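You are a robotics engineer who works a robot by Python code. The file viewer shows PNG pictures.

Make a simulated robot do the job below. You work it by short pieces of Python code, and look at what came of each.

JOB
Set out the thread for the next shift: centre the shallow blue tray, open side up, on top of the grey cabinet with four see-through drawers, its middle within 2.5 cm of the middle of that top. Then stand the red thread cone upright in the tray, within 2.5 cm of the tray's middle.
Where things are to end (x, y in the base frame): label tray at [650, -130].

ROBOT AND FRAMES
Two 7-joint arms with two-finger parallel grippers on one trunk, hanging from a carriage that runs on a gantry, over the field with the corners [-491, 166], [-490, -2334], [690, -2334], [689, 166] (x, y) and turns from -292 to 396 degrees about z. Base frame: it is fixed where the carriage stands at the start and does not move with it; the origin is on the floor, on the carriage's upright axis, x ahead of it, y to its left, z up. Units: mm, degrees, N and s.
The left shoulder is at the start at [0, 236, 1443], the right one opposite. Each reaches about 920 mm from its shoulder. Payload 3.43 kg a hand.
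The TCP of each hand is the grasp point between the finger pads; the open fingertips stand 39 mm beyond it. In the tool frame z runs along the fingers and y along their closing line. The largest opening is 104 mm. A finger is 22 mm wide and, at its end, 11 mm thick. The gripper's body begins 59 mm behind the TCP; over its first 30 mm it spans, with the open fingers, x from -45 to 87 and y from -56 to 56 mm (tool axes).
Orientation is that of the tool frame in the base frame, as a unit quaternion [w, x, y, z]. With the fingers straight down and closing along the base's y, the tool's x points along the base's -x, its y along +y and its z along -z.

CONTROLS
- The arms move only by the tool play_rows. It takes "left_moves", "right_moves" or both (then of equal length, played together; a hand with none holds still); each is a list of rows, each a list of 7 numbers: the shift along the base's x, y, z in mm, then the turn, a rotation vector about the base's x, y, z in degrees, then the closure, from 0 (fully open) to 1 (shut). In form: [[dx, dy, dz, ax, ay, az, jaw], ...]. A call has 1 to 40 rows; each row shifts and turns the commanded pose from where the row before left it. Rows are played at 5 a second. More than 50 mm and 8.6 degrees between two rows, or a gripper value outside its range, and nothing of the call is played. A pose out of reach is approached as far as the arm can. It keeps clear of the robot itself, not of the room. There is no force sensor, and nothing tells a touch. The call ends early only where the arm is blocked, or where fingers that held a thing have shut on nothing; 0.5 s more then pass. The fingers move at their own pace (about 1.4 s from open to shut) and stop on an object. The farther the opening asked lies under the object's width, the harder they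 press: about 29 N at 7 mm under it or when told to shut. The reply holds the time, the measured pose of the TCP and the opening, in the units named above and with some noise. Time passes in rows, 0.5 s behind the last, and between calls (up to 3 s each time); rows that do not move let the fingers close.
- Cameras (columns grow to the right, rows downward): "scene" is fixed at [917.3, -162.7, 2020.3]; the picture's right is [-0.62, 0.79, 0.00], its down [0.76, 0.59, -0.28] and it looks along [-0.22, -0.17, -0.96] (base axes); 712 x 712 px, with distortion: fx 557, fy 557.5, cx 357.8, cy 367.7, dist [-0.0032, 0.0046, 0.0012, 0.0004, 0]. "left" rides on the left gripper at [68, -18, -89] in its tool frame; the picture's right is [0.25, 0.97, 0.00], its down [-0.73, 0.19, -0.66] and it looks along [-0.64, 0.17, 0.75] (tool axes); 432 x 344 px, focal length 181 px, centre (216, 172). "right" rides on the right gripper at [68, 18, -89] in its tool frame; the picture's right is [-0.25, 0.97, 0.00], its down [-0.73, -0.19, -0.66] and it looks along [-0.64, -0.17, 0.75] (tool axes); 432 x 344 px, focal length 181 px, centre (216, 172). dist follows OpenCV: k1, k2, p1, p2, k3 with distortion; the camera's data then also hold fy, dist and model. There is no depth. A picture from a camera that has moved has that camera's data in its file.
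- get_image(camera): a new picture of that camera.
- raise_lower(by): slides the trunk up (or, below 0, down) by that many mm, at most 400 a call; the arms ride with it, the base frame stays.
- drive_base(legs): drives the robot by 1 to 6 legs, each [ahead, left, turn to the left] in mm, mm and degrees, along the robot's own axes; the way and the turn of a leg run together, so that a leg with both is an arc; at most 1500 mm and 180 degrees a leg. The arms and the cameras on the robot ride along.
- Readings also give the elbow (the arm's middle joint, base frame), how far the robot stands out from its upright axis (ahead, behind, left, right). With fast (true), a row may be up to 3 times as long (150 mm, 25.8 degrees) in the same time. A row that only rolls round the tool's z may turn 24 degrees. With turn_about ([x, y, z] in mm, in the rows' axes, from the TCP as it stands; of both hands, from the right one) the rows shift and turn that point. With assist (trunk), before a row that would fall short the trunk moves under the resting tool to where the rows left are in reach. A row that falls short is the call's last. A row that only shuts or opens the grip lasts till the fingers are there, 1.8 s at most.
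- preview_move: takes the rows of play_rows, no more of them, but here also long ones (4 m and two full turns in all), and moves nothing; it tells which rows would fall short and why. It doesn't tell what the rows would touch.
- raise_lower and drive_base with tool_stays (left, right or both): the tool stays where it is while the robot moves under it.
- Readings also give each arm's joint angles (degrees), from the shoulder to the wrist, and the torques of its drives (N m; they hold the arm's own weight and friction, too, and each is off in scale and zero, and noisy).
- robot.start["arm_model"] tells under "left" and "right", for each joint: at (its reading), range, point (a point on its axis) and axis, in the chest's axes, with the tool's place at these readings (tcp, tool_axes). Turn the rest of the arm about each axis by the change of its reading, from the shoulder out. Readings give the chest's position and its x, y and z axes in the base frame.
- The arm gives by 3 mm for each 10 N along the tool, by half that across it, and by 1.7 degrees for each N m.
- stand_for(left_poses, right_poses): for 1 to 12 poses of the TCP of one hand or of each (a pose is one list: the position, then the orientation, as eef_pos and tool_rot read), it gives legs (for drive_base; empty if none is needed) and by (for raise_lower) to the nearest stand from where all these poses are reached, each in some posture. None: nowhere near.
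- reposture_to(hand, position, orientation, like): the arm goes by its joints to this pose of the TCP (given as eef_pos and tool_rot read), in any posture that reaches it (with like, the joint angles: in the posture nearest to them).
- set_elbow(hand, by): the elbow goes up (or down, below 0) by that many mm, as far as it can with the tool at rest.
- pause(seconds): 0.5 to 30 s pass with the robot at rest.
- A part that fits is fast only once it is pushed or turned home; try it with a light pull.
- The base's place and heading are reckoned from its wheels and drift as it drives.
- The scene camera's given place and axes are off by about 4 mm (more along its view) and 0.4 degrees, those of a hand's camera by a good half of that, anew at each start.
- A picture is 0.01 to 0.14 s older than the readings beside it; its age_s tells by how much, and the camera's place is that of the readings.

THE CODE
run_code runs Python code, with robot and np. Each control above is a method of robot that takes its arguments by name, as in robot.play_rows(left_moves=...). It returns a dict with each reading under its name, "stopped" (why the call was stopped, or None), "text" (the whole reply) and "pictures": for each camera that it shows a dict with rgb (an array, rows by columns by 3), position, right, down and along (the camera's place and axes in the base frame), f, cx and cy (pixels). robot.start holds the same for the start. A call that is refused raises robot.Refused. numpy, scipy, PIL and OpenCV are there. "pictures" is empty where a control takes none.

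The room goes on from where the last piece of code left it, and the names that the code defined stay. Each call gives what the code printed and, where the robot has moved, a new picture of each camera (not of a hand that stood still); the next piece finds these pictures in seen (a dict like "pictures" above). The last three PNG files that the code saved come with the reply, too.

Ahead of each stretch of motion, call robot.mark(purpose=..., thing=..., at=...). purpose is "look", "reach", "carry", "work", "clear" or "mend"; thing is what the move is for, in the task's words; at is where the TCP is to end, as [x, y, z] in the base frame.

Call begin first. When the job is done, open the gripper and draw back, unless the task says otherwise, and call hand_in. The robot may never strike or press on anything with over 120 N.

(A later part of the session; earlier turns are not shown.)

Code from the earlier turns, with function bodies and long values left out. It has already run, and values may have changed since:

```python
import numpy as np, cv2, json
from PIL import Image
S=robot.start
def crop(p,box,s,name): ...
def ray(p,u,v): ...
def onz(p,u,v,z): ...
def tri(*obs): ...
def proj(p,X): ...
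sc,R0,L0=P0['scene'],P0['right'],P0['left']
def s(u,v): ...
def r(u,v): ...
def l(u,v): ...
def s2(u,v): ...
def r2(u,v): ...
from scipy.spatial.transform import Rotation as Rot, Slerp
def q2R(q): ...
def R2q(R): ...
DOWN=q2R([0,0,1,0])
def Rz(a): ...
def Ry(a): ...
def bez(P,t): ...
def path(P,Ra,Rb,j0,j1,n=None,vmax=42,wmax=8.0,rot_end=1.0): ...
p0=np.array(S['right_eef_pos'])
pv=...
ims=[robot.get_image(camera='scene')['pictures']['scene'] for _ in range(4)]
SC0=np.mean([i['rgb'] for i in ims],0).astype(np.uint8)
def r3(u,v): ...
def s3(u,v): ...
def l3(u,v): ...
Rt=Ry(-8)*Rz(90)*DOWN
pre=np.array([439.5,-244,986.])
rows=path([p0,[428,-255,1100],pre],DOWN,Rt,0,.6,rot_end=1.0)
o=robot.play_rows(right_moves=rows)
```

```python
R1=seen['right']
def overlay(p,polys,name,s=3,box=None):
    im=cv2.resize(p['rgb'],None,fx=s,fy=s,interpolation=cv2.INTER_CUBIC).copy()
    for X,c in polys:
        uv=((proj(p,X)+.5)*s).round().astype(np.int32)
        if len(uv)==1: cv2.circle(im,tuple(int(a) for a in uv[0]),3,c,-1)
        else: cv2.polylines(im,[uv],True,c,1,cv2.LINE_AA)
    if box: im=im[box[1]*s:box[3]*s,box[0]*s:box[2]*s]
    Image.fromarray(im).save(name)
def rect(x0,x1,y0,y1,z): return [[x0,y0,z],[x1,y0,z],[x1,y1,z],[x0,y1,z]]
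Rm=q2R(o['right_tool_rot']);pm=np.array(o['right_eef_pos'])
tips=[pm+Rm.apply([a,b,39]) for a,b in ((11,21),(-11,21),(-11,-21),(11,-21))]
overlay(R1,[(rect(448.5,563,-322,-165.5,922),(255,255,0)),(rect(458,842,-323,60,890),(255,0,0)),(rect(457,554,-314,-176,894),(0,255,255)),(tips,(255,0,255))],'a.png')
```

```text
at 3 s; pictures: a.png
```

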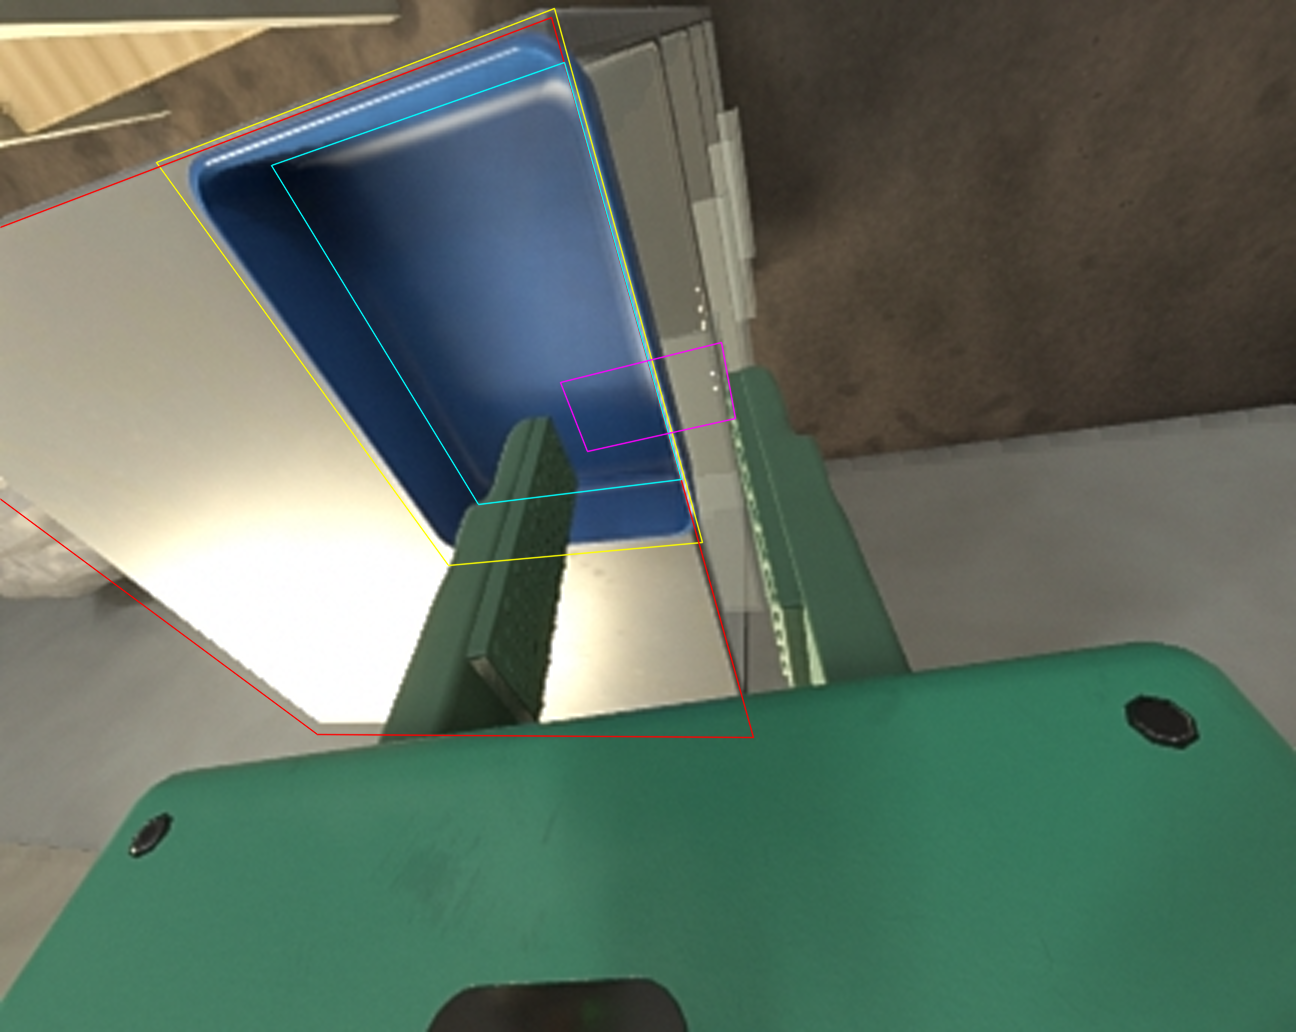

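```python
from scipy.optimize import least_squares
def r4(u,v): return (R1,u/3-.5,v/3-.5)
# fingertip corners in the tool frame
for (u,v,y) in ((550,418,-21),(577,485,-21)):
    oo,d=ray(*r4(u,v)); ot=Rm.inv().apply(oo-pm); dt=Rm.inv().apply(d); print('tip',(ot+dt*(y-ot[1])/dt[1]).round(1))
for (u,v,y) in ((447,420,-52),(481,482,-52),(849,322,52),(851,396,52)):
    oo,d=ray(*r(u,v)); ot=DOWN.inv().apply(oo-p0); dt=DOWN.inv().apply(d); print('tip0',(ot+dt*(y-ot[1])/dt[1]).round(1))
# line observations: (obs, line)
obs=[(r3(300,290),'tf'),(r3(850,140),'tf'),(r3(400,828),'tb'),(r3(150,590),'tr'),(r3(965,400),'tl'),
(s3(500,157),'tf'),(s3(900,432),'tf'),(s3(400,715),'tb'),(s3(253,293),'tr'),(s3(870,725),'tl'),
(l3(640,22),'tf'),(l3(450,772),'tb'),(l3(868,470),'tl'),
(r4(250,141),'tr'),(r4(480,57),'tr'),(r4(232,245),'tb'),(r4(400,490),'tb'),(r4(630,542),'tl'),(r4(578,110),'tf'),(r4(672,440),'tf'),
(s(1121,543),'cf'),(s(1121,543),'cl'),(l(676,172),'cf'),(l(676,172),'cl'),(s(702,1168),'cb'),(s(702,1168),'cl'),(l(577,584),'cb'),(l(577,584),'cl'),
(s(75,677),'cb'),(s(75,677),'cr'),(r(763,607),'cb'),(r(763,607),'cr'),(r3(1080,82),'cf'),(r3(75,365),'cr'),(r3(75,365),'cf'),(r4(319,723),'cb'),(r4(319,723),'cl'),(r4(20,210),'cr'),(r4(728,650),'cf')]
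cams={id(sc):0,id(L0):1,id(R0):2,id(R1):2}
def adj(p,x):
    A=np.stack([p['right'],p['down'],p['along']],1); B=A@Rot.from_rotvec(x[3:],degrees=True).as_matrix()
    q=dict(p); q['position']=p['position']+A@x[:3]; q['right'],q['down'],q['along']=B.T; return q
names=['tf','tb','tr','tl','tz','cf','cb','cr','cl','cz']
def res(x):
    g=dict(zip(names,x[:10])); C=x[10:].reshape(3,6); out=[]
    for (p,u,v),k in obs:
        q=adj(p,C[cams[id(p)]]); X=onz(q,u,v,g[k[0]+'z']); ax=0 if k[1] in 'fb' else 1
        gr=np.hypot(onz(q,u+1,v,g[k[0]+'z'])[ax]-X[ax],onz(q,u,v+1,g[k[0]+'z'])[ax]-X[ax])
        out.append((X[ax]-g[k])/gr/0.6)
    out+=list((C/np.array([[3,3,5,.3,.3,.3],[1.7,1.7,2.5,.2,.2,.2],[1.7,1.7,2.5,.2,.2,.2]])).ravel())
    return out
f=least_squares(res,np.r_[448,563,-322,-165,920,458,842,-323,60,888,np.zeros(18)])
print(dict(zip(names,f.x[:10].round(1))));CAL=f.x[10:].reshape(3,6);print(CAL.round(2));print(np.round(f.fun[:len(obs)],1))
print(np.sqrt(np.diag(np.linalg.inv(f.jac.T@f.jac)))[:10].round(1))
```

```text
tip [ 10.9 -21.   21.2]
tip [ -8.1 -21.   19.7]
tip0 [  9.3 -52.   36.1]
tip0 [-10.9 -52.   35.1]
tip0 [ 6.  52.  42.8]
tip0 [-14.4  52.   42.4]
{'tf': np.float64(449.6), 'tb': np.float64(564.4), 'tr': np.float64(-322.1), 'tl': np.float64(-165.7), 'tz': np.float64(917.4), 'cf': np.float64(460.8), 'cb': np.float64(846.2), 'cr': np.float64(-328.5), 'cl': np.float64(58.7), 'cz': np.float64(881.3)}
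[[-1.36  0.09 -2.   -0.   -0.15  0.45]
 [-0.79 -0.58  2.75  0.08 -0.1   0.09]
 [ 0.34 -0.29 -3.68  0.07  0.04 -0.05]]
[-0.4 -0.1  0.2 -0.1 -0.4  0.4  0.  -0.3 -0.1  0.2 -0.8  0.6 -0.1 -0.5
  0.5 -1.3  1.3  0.3  0.9 -0.5 -0.2 -0.4  0.1 -0.4 -0.4  0.   0.6  1.4
  0.4  0.3 -0.6 -0.3  0.   0.3  1.  -0.  -0.1 -0.2 -0.9]
[0.7 1.2 0.6 1.1 2.1 0.9 2.1 0.8 1.7 2.6]
at 3 s; pictures: none, as the robot has not moved
```

```python
g=np.array([448.5,-244,920.5])
robot.mark(purpose='reach',thing='shallow blue tray',at=g.tolist())
rows=path([pm,g],Rt,Rt,.6,.74,n=5)+[[0,0,0,0,0,0,1]]
o=robot.play_rows(right_moves=rows); print(o['text'])
```

```text
clock: 5.4
left_eef_pos: [474.6, 46.6, 1185.4]
left_tool_rot: [0.0, 0.0, 1.0, 0.0]
left_opening: 104.0
left_joint angles: [-21.8, -1.2, 69.7, 49.6, 105.8, 163.8, 127.7]
left_joint torques: [-0.06, 14.44, 19.09, 10.76, -0.46, -0.13, 0.1]
left_elbow: [149.1, 175.2, 1257.0]
right_eef_pos: [448.7, -244.0, 921.0]
right_tool_rot: [0.049, -0.705, 0.706, -0.047]
right_opening: 0.0
right_joint angles: [1.2, -23.7, 51.0, 63.2, 149.8, 99.4, 58.3]
right_joint torques: [-0.98, 9.68, 16.38, 10.29, -0.02, -0.26, -0.23]
right_elbow: [42.6, -238.9, 1165.9]
right joints allow a turn about the tool's z of: [110.0, -230.0]
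trunk travel left (down, up): [-456.0, 184.0]
robot x, y, heading: [-0.7, 0.4, -0.0]
stands out: [537.0, 136.0, 328.0, 340.0]
chest position: [0.0, -0.1, 1442.9]
chest axes: [[1.0, 0.0, -0.0001], [0.0, 1.0, 0.0001], [0.0001, -0.0001, 1.0]]
at 6 s; pictures: scene, right
```

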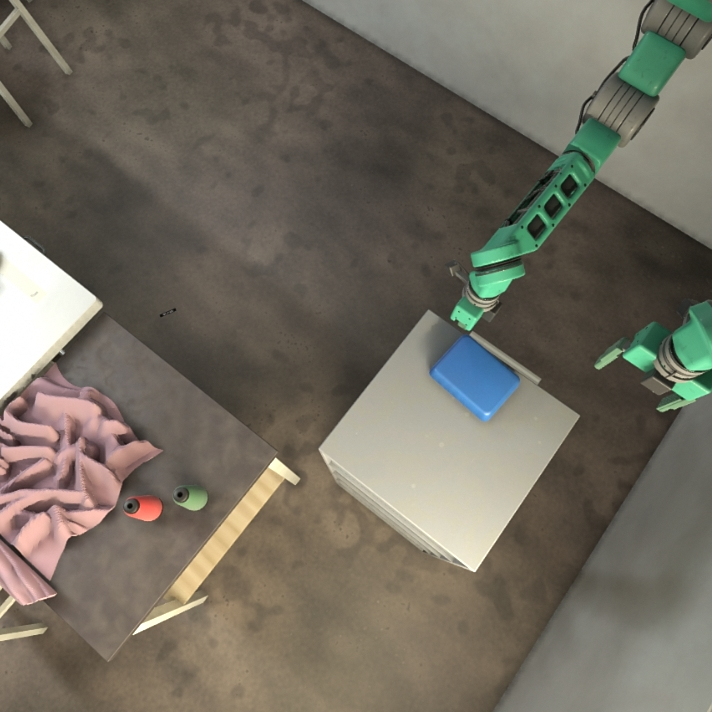

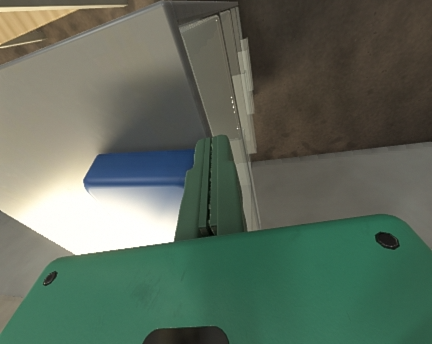

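```python
def grab(cam,n=4):
    ims=[robot.get_image(camera=cam)['pictures'][cam] for _ in range(n)]
    p=dict(ims[-1]); p['rgb']=np.mean([i['rgb'] for i in ims],0).round().astype(np.uint8)
    for k in ('position','right','down','along'): p[k]=np.mean([i[k] for i in ims],0)
    return p
S2,R2,L2=grab('scene'),grab('right'),grab('left')
crop(S2,(400,295,560,435),7,'a.png'); crop(R2,(0,0,432,344),3,'b.png'); crop(L2,(0,0,240,200),5,'c.png')
print('back wall',onz(sc,300,0,0).round(),onz(sc,712,262,0).round(),'left wall',onz(sc,680,415,0).round(),onz(sc,495,712,0).round())
```

```text
back wall [ -785. -1842.     0.] [-763.  319.    0.] left wall [-133.  522.    0.] [1088.  529.    0.]
at 6 s; pictures: a.png, b.png, c.png
```

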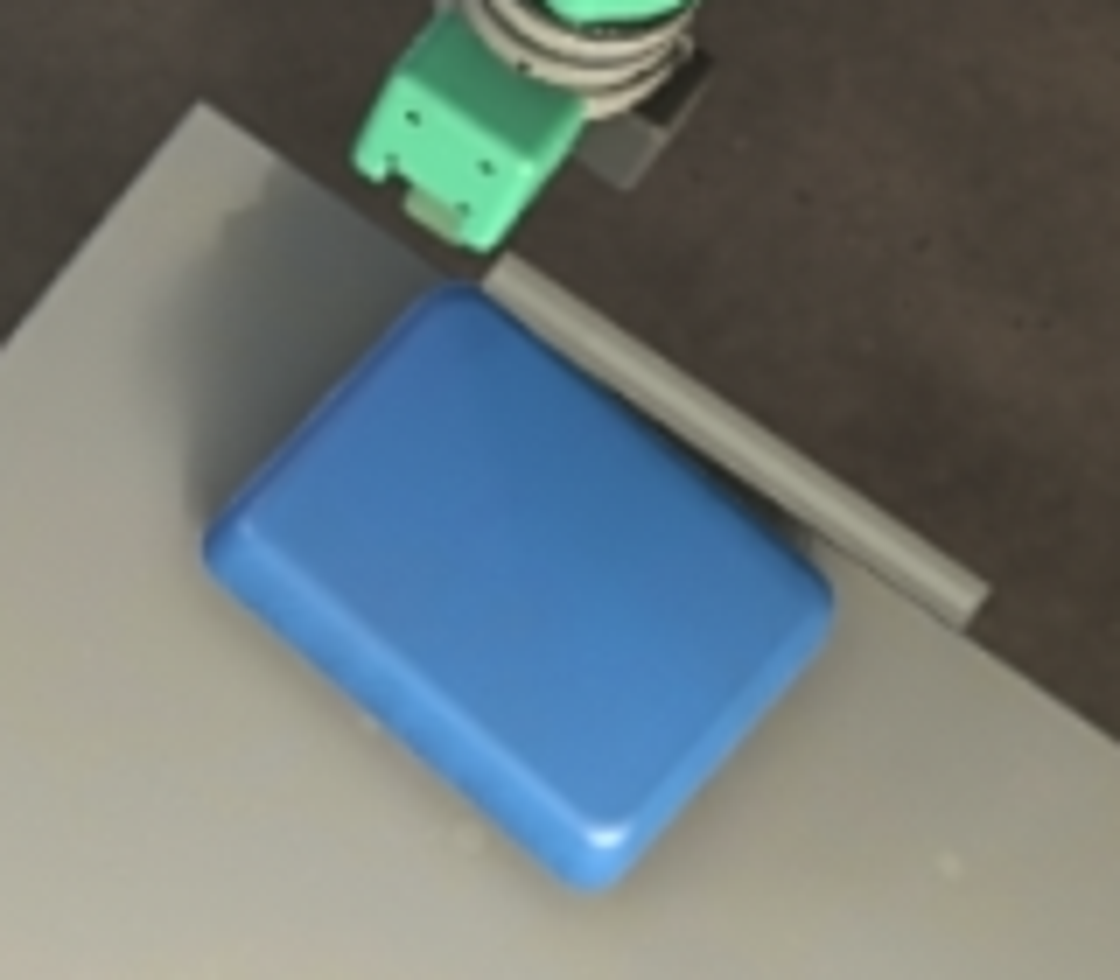

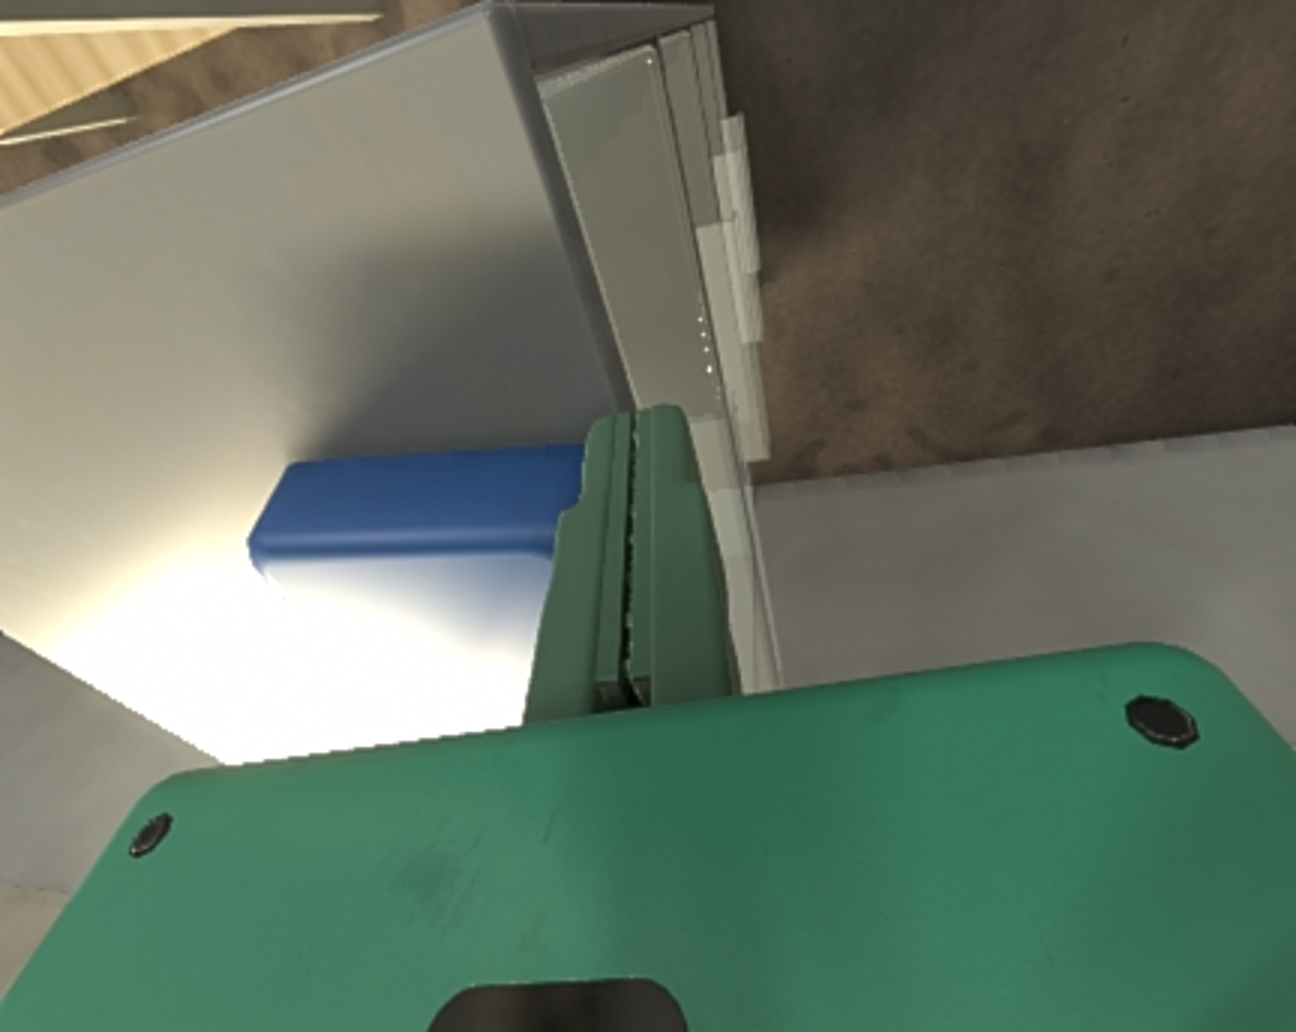

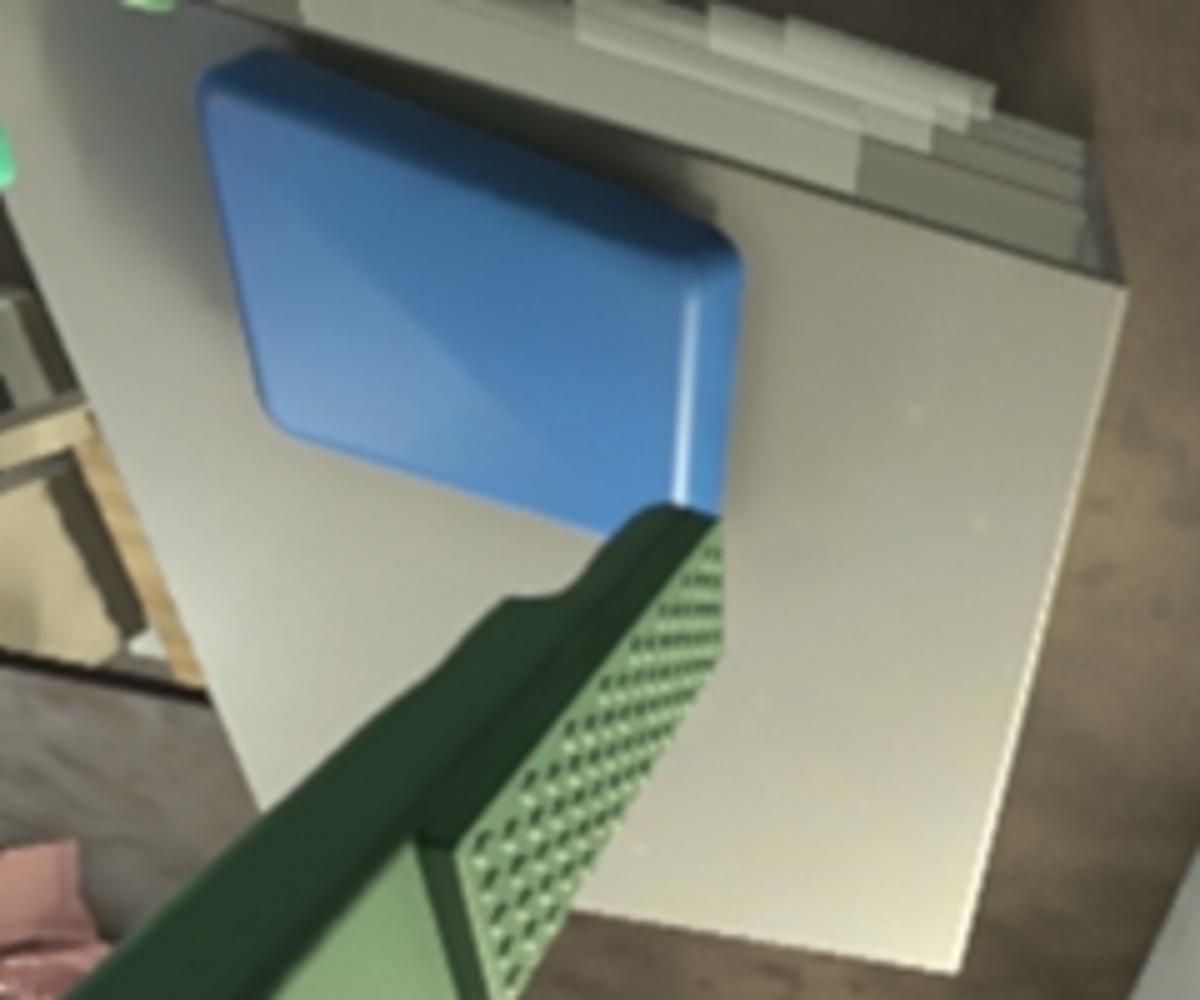

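```python
from scipy.spatial import ConvexHull
def s5(u,v): return (S2,400+u/7-.5,295+v/7-.5)
def r5(u,v): return (R2,u/3-.5,v/3-.5)
def l5(u,v): return (L2,u/5-.5,v/5-.5)
cams.update({id(S2):0,id(L2):1,id(R2):2})
obs+= [(s5(202,100),'cf'),(s5(202,100),'cr'),(r5(486,2),'cf'),(r5(486,2),'cr'),(r5(0,196),'cr'),(r5(590,320),'cf'),(l5(80,390),'cr'),(l5(255,800),'cr'),(r5(100,692),'cb')]
def rrect(L,W,rad,z,n=6):
    P=[]
    for k,(sx,sy) in enumerate(((1,1),(-1,1),(-1,-1),(1,-1))):
        for a in np.linspace(k*90,k*90+90,n): P.append([sx*(W/2-rad)+rad*np.cos(np.radians(a)),sy*(L/2-rad)+rad*np.sin(np.radians(a)),z])
    return np.array(P)
def tray_pts(L,W,H,fl,rad=11,fi=5):  # rim at z=0, bottom at z=H
    ins=(H-fi)*np.tan(np.radians(fl))
    return [rrect(L,W,rad,0),rrect(L-2*ins,W-2*ins,rad-1,H-fi),rrect(L-2*ins-.7*fi,W-2*ins-.7*fi,rad-2,H-.3*fi),rrect(L-2*ins-2*fi,W-2*ins-2*fi,rad-5,H)]
def sil_d(p,X,u,v):
    h=ConvexHull(proj(p,X)); return (h.equations@np.array([u,v,1])).max()
tobs=[s5(*a) for a in ((560,345),(760,512),(780,695),(660,835),(520,845),(270,625),(250,472),(390,322),(204,548),(590,893),(834,603),(455,281))]+[l5(*a) for a in ((330,66),(660,203),(741,320),(724,490),(580,531),(330,449),(245,345),(208,160))]+[r5(*a) for a in ((320,461),(570,445),(268,503))]
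def res2(x):
    out=res(x[:28]); C=x[10:28].reshape(3,6); cx,cy,yaw,fl=x[28:]
    L=x[3]-x[2]+2.5; W=x[1]-x[0]+2.5; H=x[4]-x[9]
    X=Rz(yaw).apply(np.vstack(tray_pts(L,W,H,fl)))+[cx,cy,x[9]]
    for p,u,v in tobs: out.append(sil_d(adj(p,C[cams[id(p)]]),X,u,v)/.6)
    return out
f=least_squares(res2,np.r_[f.x[:28],530,-135,5,8],diff_step=None,x_scale=1)
print(dict(zip(names,f.x[:10].round(1).tolist())),f.x[28:].round(1));CAL=f.x[10:28].reshape(3,6);print(CAL.round(2));print(np.round(f.fun,1))
print(np.sqrt(np.diag(np.linalg.inv(f.jac.T@f.jac)))[[*range(10),28,29,30,31]].round(1))
A=lambda ob:(adj(ob[0],CAL[cams[id(ob[0])]]),ob[1],ob[2])
print('handle left end',tri(A(s5(990,592)),A(l5(861,133))),'right end',tri(A(s5(508,252)),A(r3(560,68)),A(r5(720,417))))
Rm=q2R(o['right_tool_rot']);pm=np.array(o['right_eef_pos'])
for (u,v) in ((635,411),(620,680)):
    oo,d=ray(*A(r5(u,v))); ot=Rm.inv().apply(oo-pm); dt=Rm.inv().apply(d); print('tip',(ot+dt*(10.5-ot[0])/dt[0]).round(1))
for (u,v) in ((447,420),(849,322)):
    oo,d=ray(*A(r(u,v))); ot=DOWN.inv().apply(oo-p0); dt=DOWN.inv().apply(d); print('tip0',(ot+dt*(10.5-ot[0])/dt[0]).round(1))
for (u,v) in ((550,418),(730,373)):
    oo,d=ray(*A(r(u,v))); ot=DOWN.inv().apply(oo-p0); dt=DOWN.inv().apply(d); print('tip42',(ot+dt*(10.5-ot[0])/dt[0]).round(1))
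crop(sc,(400,70,560,260),6,'a.png');crop(sc,(580,290,712,420),7,'b.png');crop(S2,(430,210,560,350),7,'c.png')
```

```text
{'tf': 449.4, 'tb': 565.1, 'tr': -322.5, 'tl': -165.6, 'tz': 917.5, 'cf': 460.6, 'cb': 845.7, 'cr': -327.9, 'cl': 58.9, 'cz': 883.9} [ 530.9 -160.7   -5.6    7.7]
[[-1.49 -0.09 -0.7  -0.04 -0.09  0.45]
 [-0.92 -0.5   2.28  0.07 -0.04  0.1 ]
 [ 0.2  -0.98 -4.61 -0.14  0.08 -0.11]]
[ 0.   0.1  0.2  0.2 -0.3  0.5  0.1 -0.8  1.3  1.1 -0.8  0.  -0.2 -0.6
 -0.1 -1.8  1.1  0.4  1.3 -0.4  0.6 -0.1 -0.2 -0.6 -0.1  0.2 -0.2  1.3
  0.6  1.2 -0.6 -0.4 -0.4 -0.3  0.9 -0.6 -0.5 -1.1 -1.6 -0.   0.5 -0.4
  0.5 -0.1  0.9 -0.4 -0.4  0.2 -0.5 -0.  -0.1 -0.1 -0.3  1.5 -0.5 -0.3
  0.9  0.4 -0.2  0.5  0.1 -0.6 -1.8 -0.7  0.4 -0.6  1.3  1.6 -0.4  0.4
  0.5  0.5  1.7  2.  -0.3  0.4 -1.3 -0.3  0.7 -0.2 -0.2  0.   1.4  0.9
 -0.1 -1.  -0.9  0.  -0.5]
[0.7 1.  0.6 0.8 2.  0.7 1.9 0.6 1.6 2.1 1.  0.9 0.4 1. ]
handle left end (array([440.7, -43.8, 871.7]), [1.7, 1.7]) right end (array([ 437.1, -225.1,  865.1]), [1.6, 0.8, 0.8])
tip [10.5  0.2 18. ]
tip [ 10.5  -0.4 -52.1]
tip0 [ 10.5 -53.1  37.2]
tip0 [10.5 52.6 37.5]
tip42 [ 10.5 -21.7  24.9]
tip42 [10.5 22.7 26.2]
at 6 s; pictures: a.png, b.png, c.png
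```

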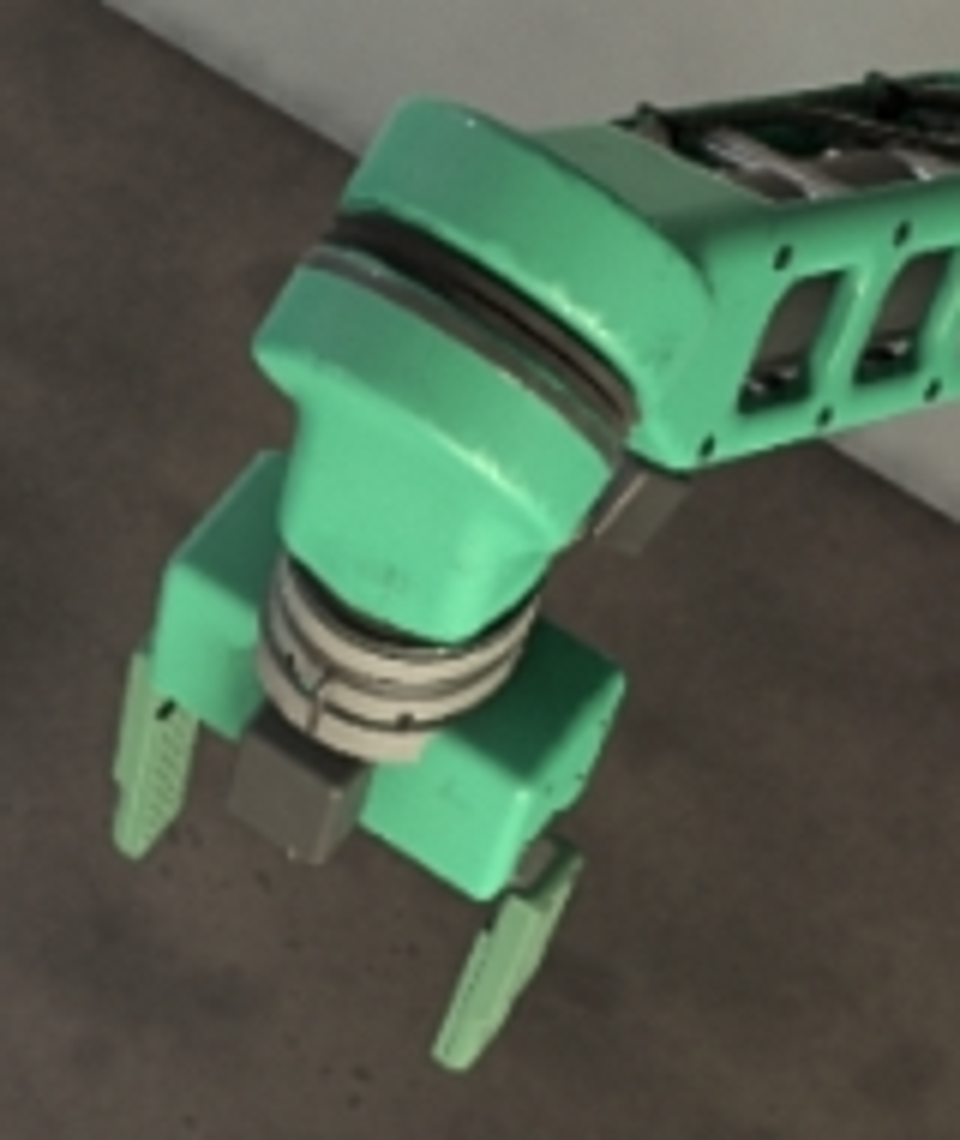

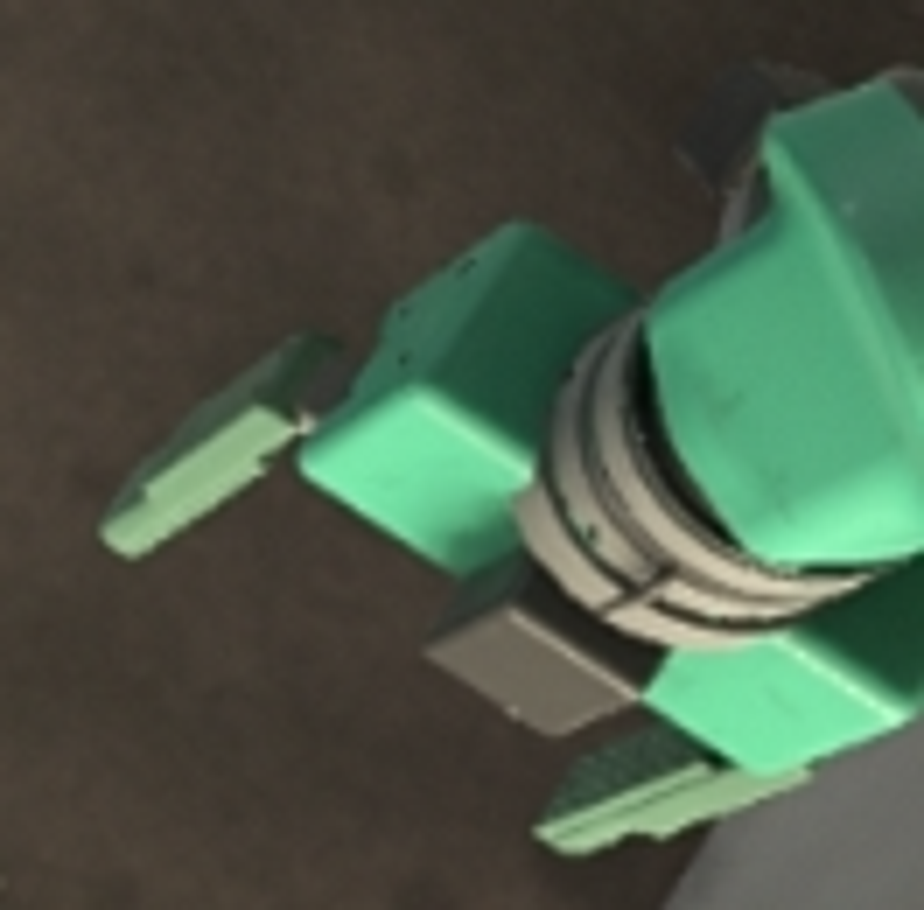

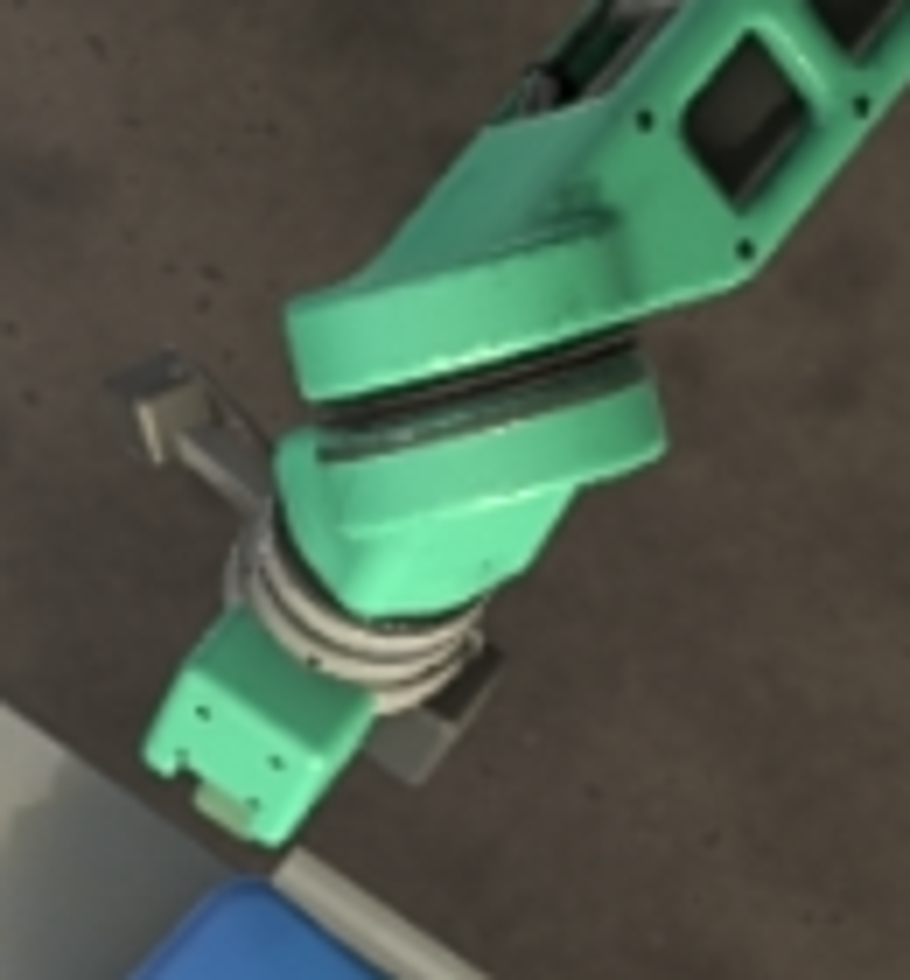

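```python
AM=S['arm_model']
def fk(side,q,chest):
    m=AM[side]; R=np.eye(3); t=np.zeros(3); pts=[]; axs=[]
    for i in range(7):
        a=np.array(m['axis'][i],float); a/=np.linalg.norm(a); p=np.array(m['point'][i])
        pts.append(R@p+t+chest); axs.append(R@a)
        Ri=Rot.from_rotvec(a*np.radians(q[i]-m['at'][i])).as_matrix()
        t=R@(p-Ri@p)+t; R=R@Ri
    return R@np.array(m['tcp'])+t+chest,Rot.from_matrix(R@np.array(m['tool_axes']).T),np.array(pts),np.array(axs)
def ik(side,q,chest,p,Rg,it=60):
    q=np.array(q,float); lo,hi=np.array(AM[side]['range']).T
    for _ in range(it):
        x,R,pts,axs=fk(side,q,chest)
        e=np.r_[(p-x)/300,(Rg*R.inv()).as_rotvec()]
        if np.linalg.norm(e)<1e-4: break
        J=np.vstack([np.cross(axs,x-pts).T/300,axs.T])
        dq=J.T@np.linalg.solve(J@J.T+1e-4*np.eye(6),e); dq*=min(1,.2/np.abs(dq).max())
        q=np.clip(q+np.degrees(dq),lo,hi)
    return q,np.linalg.norm(e)
def Rx(a): return Rot.from_euler('x',a,degrees=True)
qn=o['right_joint angles']; print(fk('right',qn,np.array([0,0,1443.]))[0])
TL,TW,TH,FL,ZT=159.5,118.,33.5,7.7,885.
# grasp in the frame of the upside-down tray (origin: middle of the rim plane, z up)
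AL=35
Rg_t=Rx(-FL)*Ry(90-AL)
print(Rg_t.as_matrix().round(2))
def grasp_t(dx=31,h=-1.): return np.array([-TW/2+dx,-TL/2+1.3+h*np.tan(np.radians(FL)),h])
pg_t=grasp_t()
for op in (0,30):
    for a in (-11,11): print('tip',op,(pg_t+Rg_t.apply([a,op/2,20+op*.182])).round(1),(pg_t+Rg_t.apply([a,op/2+11,20+op*.182])).round(1))
e0=pg_t+Rg_t.apply([-11,0,0]); d=Rg_t.apply([0,0,1]); print('upper edge under near rim',e0+d*(-TW/2+3-e0[0])/d[0])
cT=np.array([536,-302,ZT]); yawT=10
pg=cT+Rz(yawT).apply(pg_t); Rg=Rz(yawT)*Rg_t
for zs in (1290,1260,1230):
    ch=np.array([0,0,zs])
    q,e=ik('right',[25,-20,50,40,-50,90,-20],ch,pg,Rg); print(zs,q.round(),round(e,4))
    for yf in (10,0,-15,-30):
        Rf=Rz(yf)*Rx(180); pf=np.array([651,-132,ZT+TH])+Rf.apply(pg_t)
        q2,e=ik('right',[-20,-20,70,60,130,60,-20],ch,pf,Rf*Rg_t); print('   ',yf,pf.round(),q2.round(),round(e,4))
```

```text
[ 448.69395662 -244.17328069  921.85399333]
[[ 0.57  0.    0.82]
 [-0.11  0.99  0.08]
 [-0.81 -0.13  0.57]]
tip 0 [-17.9 -75.8  19.3] [-17.9 -64.9  17.8]
tip 0 [ -5.3 -78.3   1.4] [ -5.3 -67.4  -0. ]
tip 30 [-13.5 -60.6  20.4] [-13.5 -49.7  18.9]
tip 30 [ -0.8 -63.    2.5] [ -0.8 -52.1   1.1]
upper edge under near rim [-56.         -79.41287691  -7.1215912 ]
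1290 [ 29.  -0.  33.  21. -66.  98.  -4.] 0.0
    10 [610. -59. 920.] [-20. -18.  59.  55. 148.  51.   1.] 0.0
    0 [623. -53. 920.] [-24. -10.  55.  51. 132.  57.  16.] 0.0
    -15 [644. -49. 920.] [-27.   4.  48.  41. 116.  69.  32.] 0.0
    -30 [666. -50. 920.] [-29.  23.  37.  28. 104.  80.  44.] 0.0
1260 [ 29.  -8.  42.  26. -64.  92.   1.] 0.0
    10 [610. -59. 920.] [-20. -19.  62.  57. 148.  55.  -2.] 0.0
    0 [623. -53. 920.] [-24. -11.  58.  52. 133.  61.  12.] 0.0
    -15 [644. -49. 920.] [-27.   3.  51.  43. 116.  72.  28.] 0.0
    -30 [666. -50. 920.] [-29.  21.  41.  30. 104.  83.  40.] 0.0
1230 [ 29. -15.  48.  31. -62.  87.   6.] 0.0
    10 [610. -59. 920.] [-20. -19.  64.  58. 147.  59.  -5.] 0.0
    0 [623. -53. 920.] [-24. -12.  61.  54. 133.  64.   9.] 0.0
    -15 [644. -49. 920.] [-27.   2.  54.  44. 116.  75.  24.] 0.0001
    -30 [666. -50. 920.] [-29.  20.  44.  31. 104.  86.  36.] 0.0
at 6 s; pictures: none, as the robot has not moved
```

```python
from scipy.ndimage import gaussian_filter1d
def traj(W,vmax=42,wmax=7.8,smooth=.8,n=None,ramp=2.5):
    """W: list of (pos, Rot, jaw). Rounded polyline, resampled to rows."""
    P=np.array([w[0] for w in W],float); Rs=Rot.concatenate([w[1] for w in W]); J=np.array([w[2] for w in W],float)
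    c=np.maximum(np.linalg.norm(np.diff(P,axis=0),axis=1)/vmax,np.degrees((Rs[1:]*Rs[:-1].inv()).magnitude())/wmax)+1e-6
    T=np.r_[0,np.cumsum(c)]; t=np.clip(np.arange(-4*smooth-.1,T[-1]+4*smooth+.1,.02),0,T[-1])
    X=np.stack([np.interp(t,T,P[:,i]) for i in range(3)]+[np.interp(t,T,J)],1); Q=Slerp(T,Rs)(t).as_quat()
    for i in range(1,len(Q)):
        if Q[i]@Q[i-1]<0: Q[i]*=-1
    X=gaussian_filter1d(X,smooth/.02,axis=0,mode='nearest'); Q=gaussian_filter1d(Q,smooth/.02,axis=0,mode='nearest'); RR=Rot.from_quat(Q)
    c=np.maximum(np.linalg.norm(np.diff(X[:,:3],axis=0),axis=1)/vmax,np.degrees((RR[1:]*RR[:-1].inv()).magnitude())/wmax)+1e-9
    T=np.r_[0,np.cumsum(c)]
    for N in ([n] if n else range(1,200)):
        k=np.arange(N)+.5; w=np.minimum(1,np.minimum(k,N-k)/ramp)
        if w.sum()>=T[-1]: break
    u=np.clip(np.r_[0,np.cumsum(w)/w.sum()]*T[-1],0,T[-1])
    Xs=np.stack([np.interp(u,T,X[:,i]) for i in range(4)],1); Rr=Slerp(T,RR)(u)
    rows=np.c_[np.diff(Xs[:,:3],axis=0),(Rr[1:]*Rr[:-1].inv()).as_rotvec(degrees=True),np.clip(Xs[1:,3],0,1)]
    return rows.tolist(),Xs,Rr
def now(side='right'): return np.array(o[side+'_eef_pos']),q2R(o[side+'_tool_rot'])
c0=np.array([530.9,-160.7,0]); y0=-5.6; JP=1-66/104
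def push_pose(c,yaw,d): return c*[1,1,0]+Rz(yaw).apply([0,d,0])+[0,0,928],Rz(90+yaw)*DOWN
pp,Rp=push_pose(c0,y0,103)
pm,Rm=now()
Rh=Ry(-4)*Rz(88)*DOWN
rows1,Xs,Rr=traj([(pm,Rm,1),([443,-247,980],Rh,1),([500,-140,982],Rp,JP),(pp+[0,4,52],Rp,JP),(pp,Rp,JP)],smooth=.45)
pl,Rl=now('left')
rowsL,_,_=traj([(pl,Rl,0),([430,260,1185],Rl,0)],n=10)
rowsL+= [[0]*7]*(len(rows1)-10)
print(Xs.round(1))
Wp=[(pp,Rp,JP)]+[(*push_pose(c0+np.array([-14*t+19*t*t,-141.5*t,0]),y0+15.6*t,89.3),JP) for t in np.linspace(0,1,8)]
rows2,Xs2,_=traj(Wp,vmax=17)
print(len(rows2),Xs2[-1])
print(robot.preview_move(right_moves=rows1+rows2,left_moves=rowsL+[[0]*7]*len(rows2))['text'])
```

```text
[[ 4.487e+02 -2.440e+02  9.210e+02  1.000e+00]
 [ 4.479e+02 -2.444e+02  9.289e+02  1.000e+00]
 [ 4.459e+02 -2.450e+02  9.527e+02  1.000e+00]
 [ 4.549e+02 -2.248e+02  9.795e+02  9.000e-01]
 [ 4.735e+02 -1.897e+02  9.811e+02  7.000e-01]
 [ 4.922e+02 -1.545e+02  9.817e+02  5.000e-01]
 [ 5.100e+02 -1.189e+02  9.815e+02  4.000e-01]
 [ 5.272e+02 -8.310e+01  9.803e+02  4.000e-01]
 [ 5.403e+02 -5.710e+01  9.598e+02  4.000e-01]
 [ 5.409e+02 -5.760e+01  9.359e+02  4.000e-01]
 [ 5.410e+02 -5.820e+01  9.280e+02  4.000e-01]]
12 [ 5.20393218e+02 -2.14256668e+02  9.28000000e+02  3.65384615e-01]
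every row is in reach
at 6 s; pictures: scene
```

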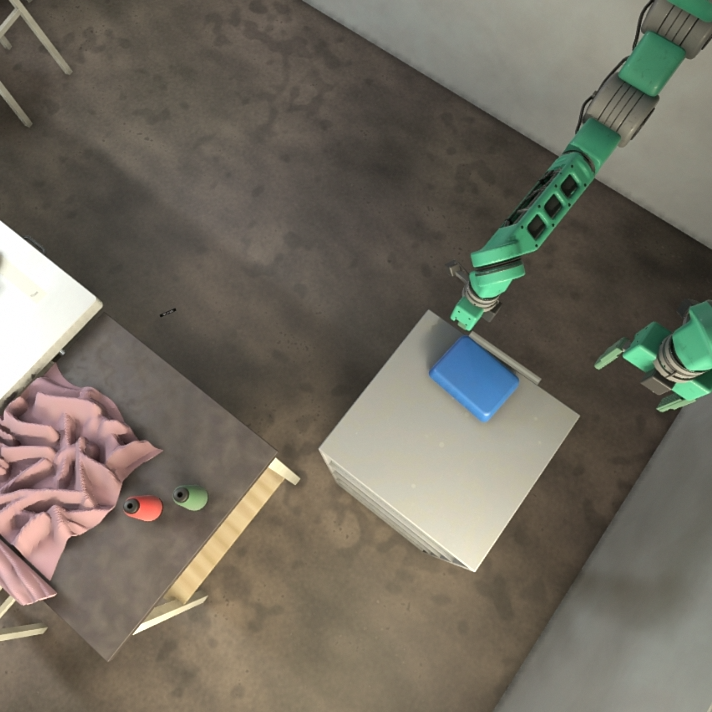

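```python
np.set_printoptions(suppress=True,linewidth=150)
rows1,Xs,Rr=traj([(pm,Rm,1),([443,-247,980],Rh,1),([500,-140,982],Rp,JP),(pp+[0,4,52],Rp,JP),(pp,Rp,JP)],smooth=.5,vmax=30)
rowsL,_,_=traj([(pl,Rl,0),([430,260,1185],Rl,0)],n=9)
rowsL+= [[0]*7]*(len(rows1)-9)
robot.mark(purpose='mend',thing='shallow blue tray',at=pp.round().tolist())
o=robot.play_rows(right_moves=rows1,left_moves=rowsL); print(o['text'])
R3=grab('right')
def tray_polys(c,R): 
    T=tray_pts(TL,TW,TH,FL); return [(R.apply(T[0])+c,(255,255,0)),(R.apply(T[2])+c,(0,255,255))]
CAB=(rect(460.6,845.7,-327.9,58.9,884),(255,0,0))
overlay(adj(R3,CAL[2]),tray_polys(c0+[0,0,884],Rz(y0))+[CAB],'a.png')
```

```text
clock: 8.6
left_eef_pos: [427.8, 260.4, 1184.9]
left_tool_rot: [0.0, 0.0, 1.0, 0.0]
left_opening: 104.0
left_joint angles: [3.2, -31.1, 93.7, 55.0, 107.7, 161.9, 104.4]
left_joint torques: [-0.19, 9.59, 19.21, 10.39, -0.53, -0.05, 0.0]
left_elbow: [77.2, 238.4, 1258.3]
right_eef_pos: [539.6, -57.5, 926.6]
right_tool_rot: [0.0, -0.673, 0.74, -0.001]
right_opening: 66.0
right_joint angles: [-18.3, 18.8, 27.0, 41.0, 146.8, 104.9, 80.6]
right_joint torques: [-0.24, 18.6, 17.06, 10.68, 0.07, -0.16, -0.12]
right_elbow: [184.3, -174.7, 1202.6]
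left joints allow a turn about the tool's z of: [280.0, -70.0]
right joints allow a turn about the tool's z of: [90.0, -260.0]
trunk travel left (down, up): [-456.0, 184.0]
robot x, y, heading: [-0.7, 0.4, -0.0]
stands out: [598.0, 158.0, 326.0, 325.0]
chest position: [0.8, -0.2, 1439.3]
chest axes: [[1.0, 0.0, 0.0001], [0.0, 1.0, 0.0001], [-0.0001, -0.0001, 1.0]]
at 9 s; pictures: scene, right, left, a.png
```

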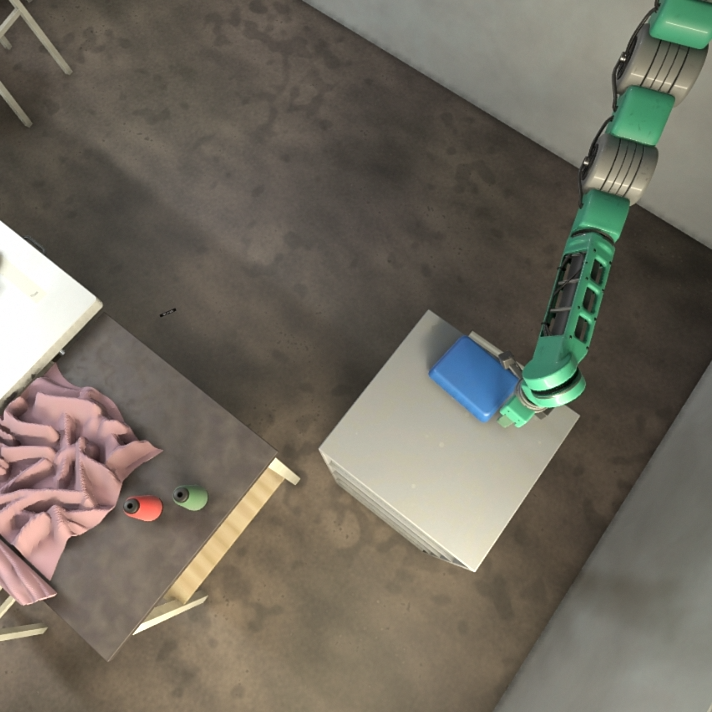

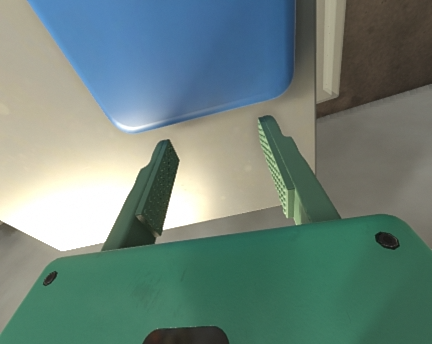

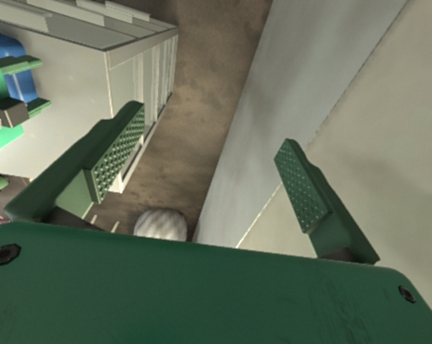

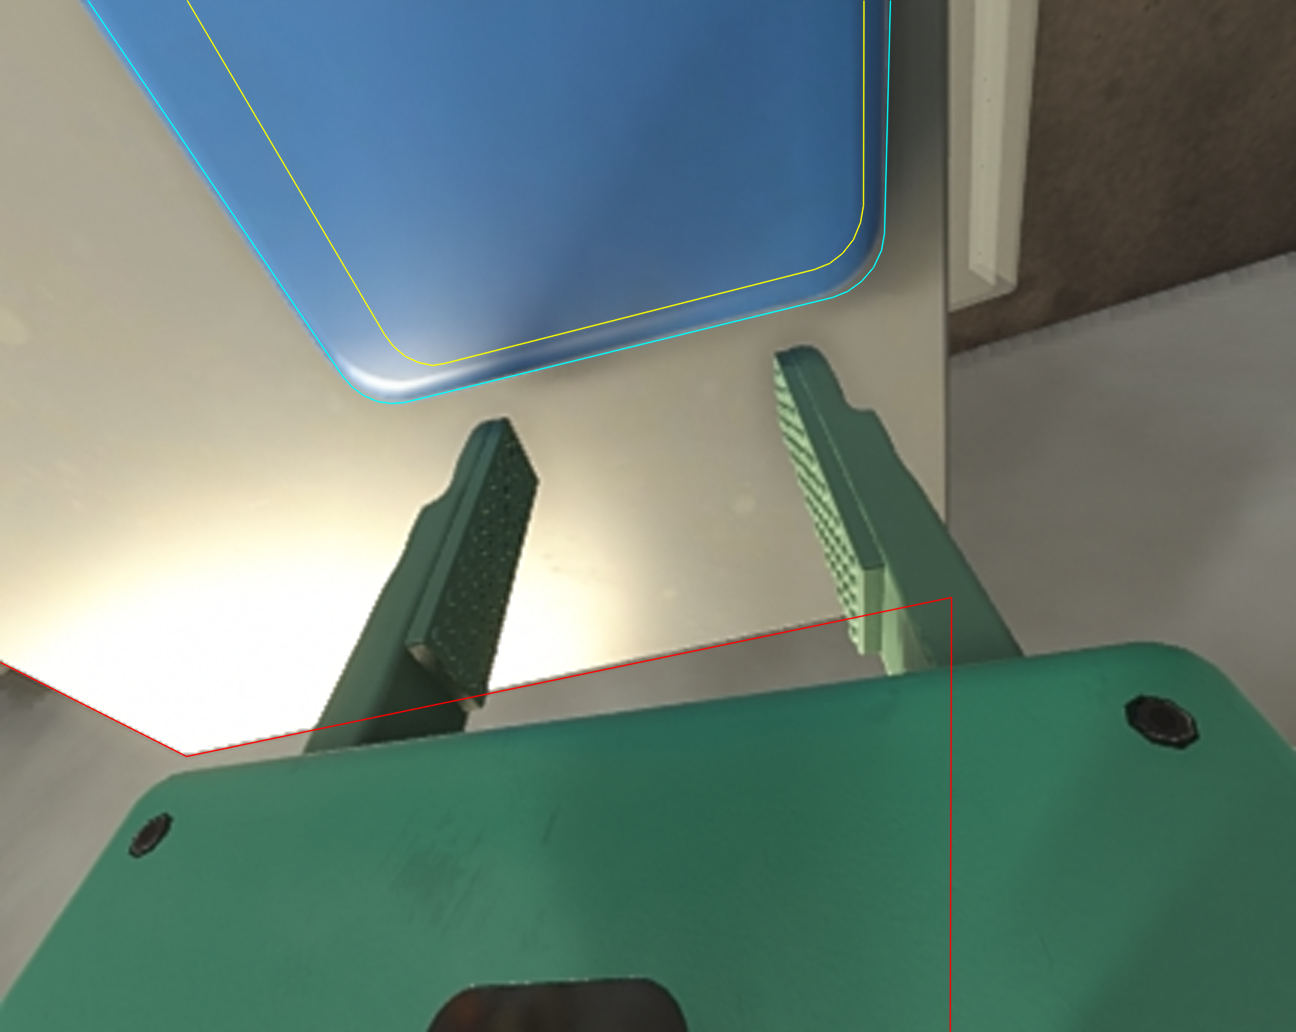

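```python
pm,Rm=now()
Wp=[(pm,Rm,JP)]+[(*push_pose(c0+np.array([-14*t+19*t*t,-140*t,0]),y0+15.6*t,89.3),JP) for t in np.linspace(0,1,8)]
rows2,Xs2,_=traj(Wp,vmax=15,ramp=3)
robot.mark(purpose='mend',thing='shallow blue tray',at=Xs2[-1,:3].round().tolist())
o=robot.play_rows(right_moves=rows2); print(o['text'])
R4=grab('right');S4=grab('scene')
c1=c0+[5,-140,884]
overlay(adj(R4,CAL[2]),tray_polys(c1,Rz(10))+[CAB],'a.png')
overlay(adj(S4,CAL[0]),tray_polys(c1,Rz(10))+[CAB],'b.png',s=6,box=(340,270,520,440))
```

```text
clock: 11.6
left_eef_pos: [427.6, 260.2, 1184.7]
left_tool_rot: [0.0, 0.0, 1.0, 0.0]
left_opening: 104.0
left_joint angles: [3.2, -31.1, 93.7, 55.0, 107.7, 161.9, 104.4]
left_joint torques: [-0.83, 9.55, 18.61, 10.61, -0.51, -0.12, 0.04]
left_elbow: [77.2, 238.4, 1258.3]
right_eef_pos: [518.2, -214.7, 929.4]
right_tool_rot: [-0.001, 0.766, -0.642, 0.002]
right_opening: 66.0
right_joint angles: [-2.5, 3.4, 36.3, 51.1, 144.3, 110.1, 46.9]
right_joint torques: [-0.51, 16.54, 16.65, 9.92, 0.06, -0.18, -0.18]
right_elbow: [143.1, -233.9, 1175.9]
right joints allow a turn about the tool's z of: [120.0, -220.0]
trunk travel left (down, up): [-452.0, 188.0]
robot x, y, heading: [-0.7, 0.4, -0.0]
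stands out: [579.0, 158.0, 326.0, 311.0]
chest position: [0.7, -0.4, 1439.3]
chest axes: [[1.0, 0.0, -0.0001], [0.0, 1.0, -0.0001], [0.0001, 0.0001, 1.0]]
at 12 s; pictures: scene, right, a.png, b.png
```

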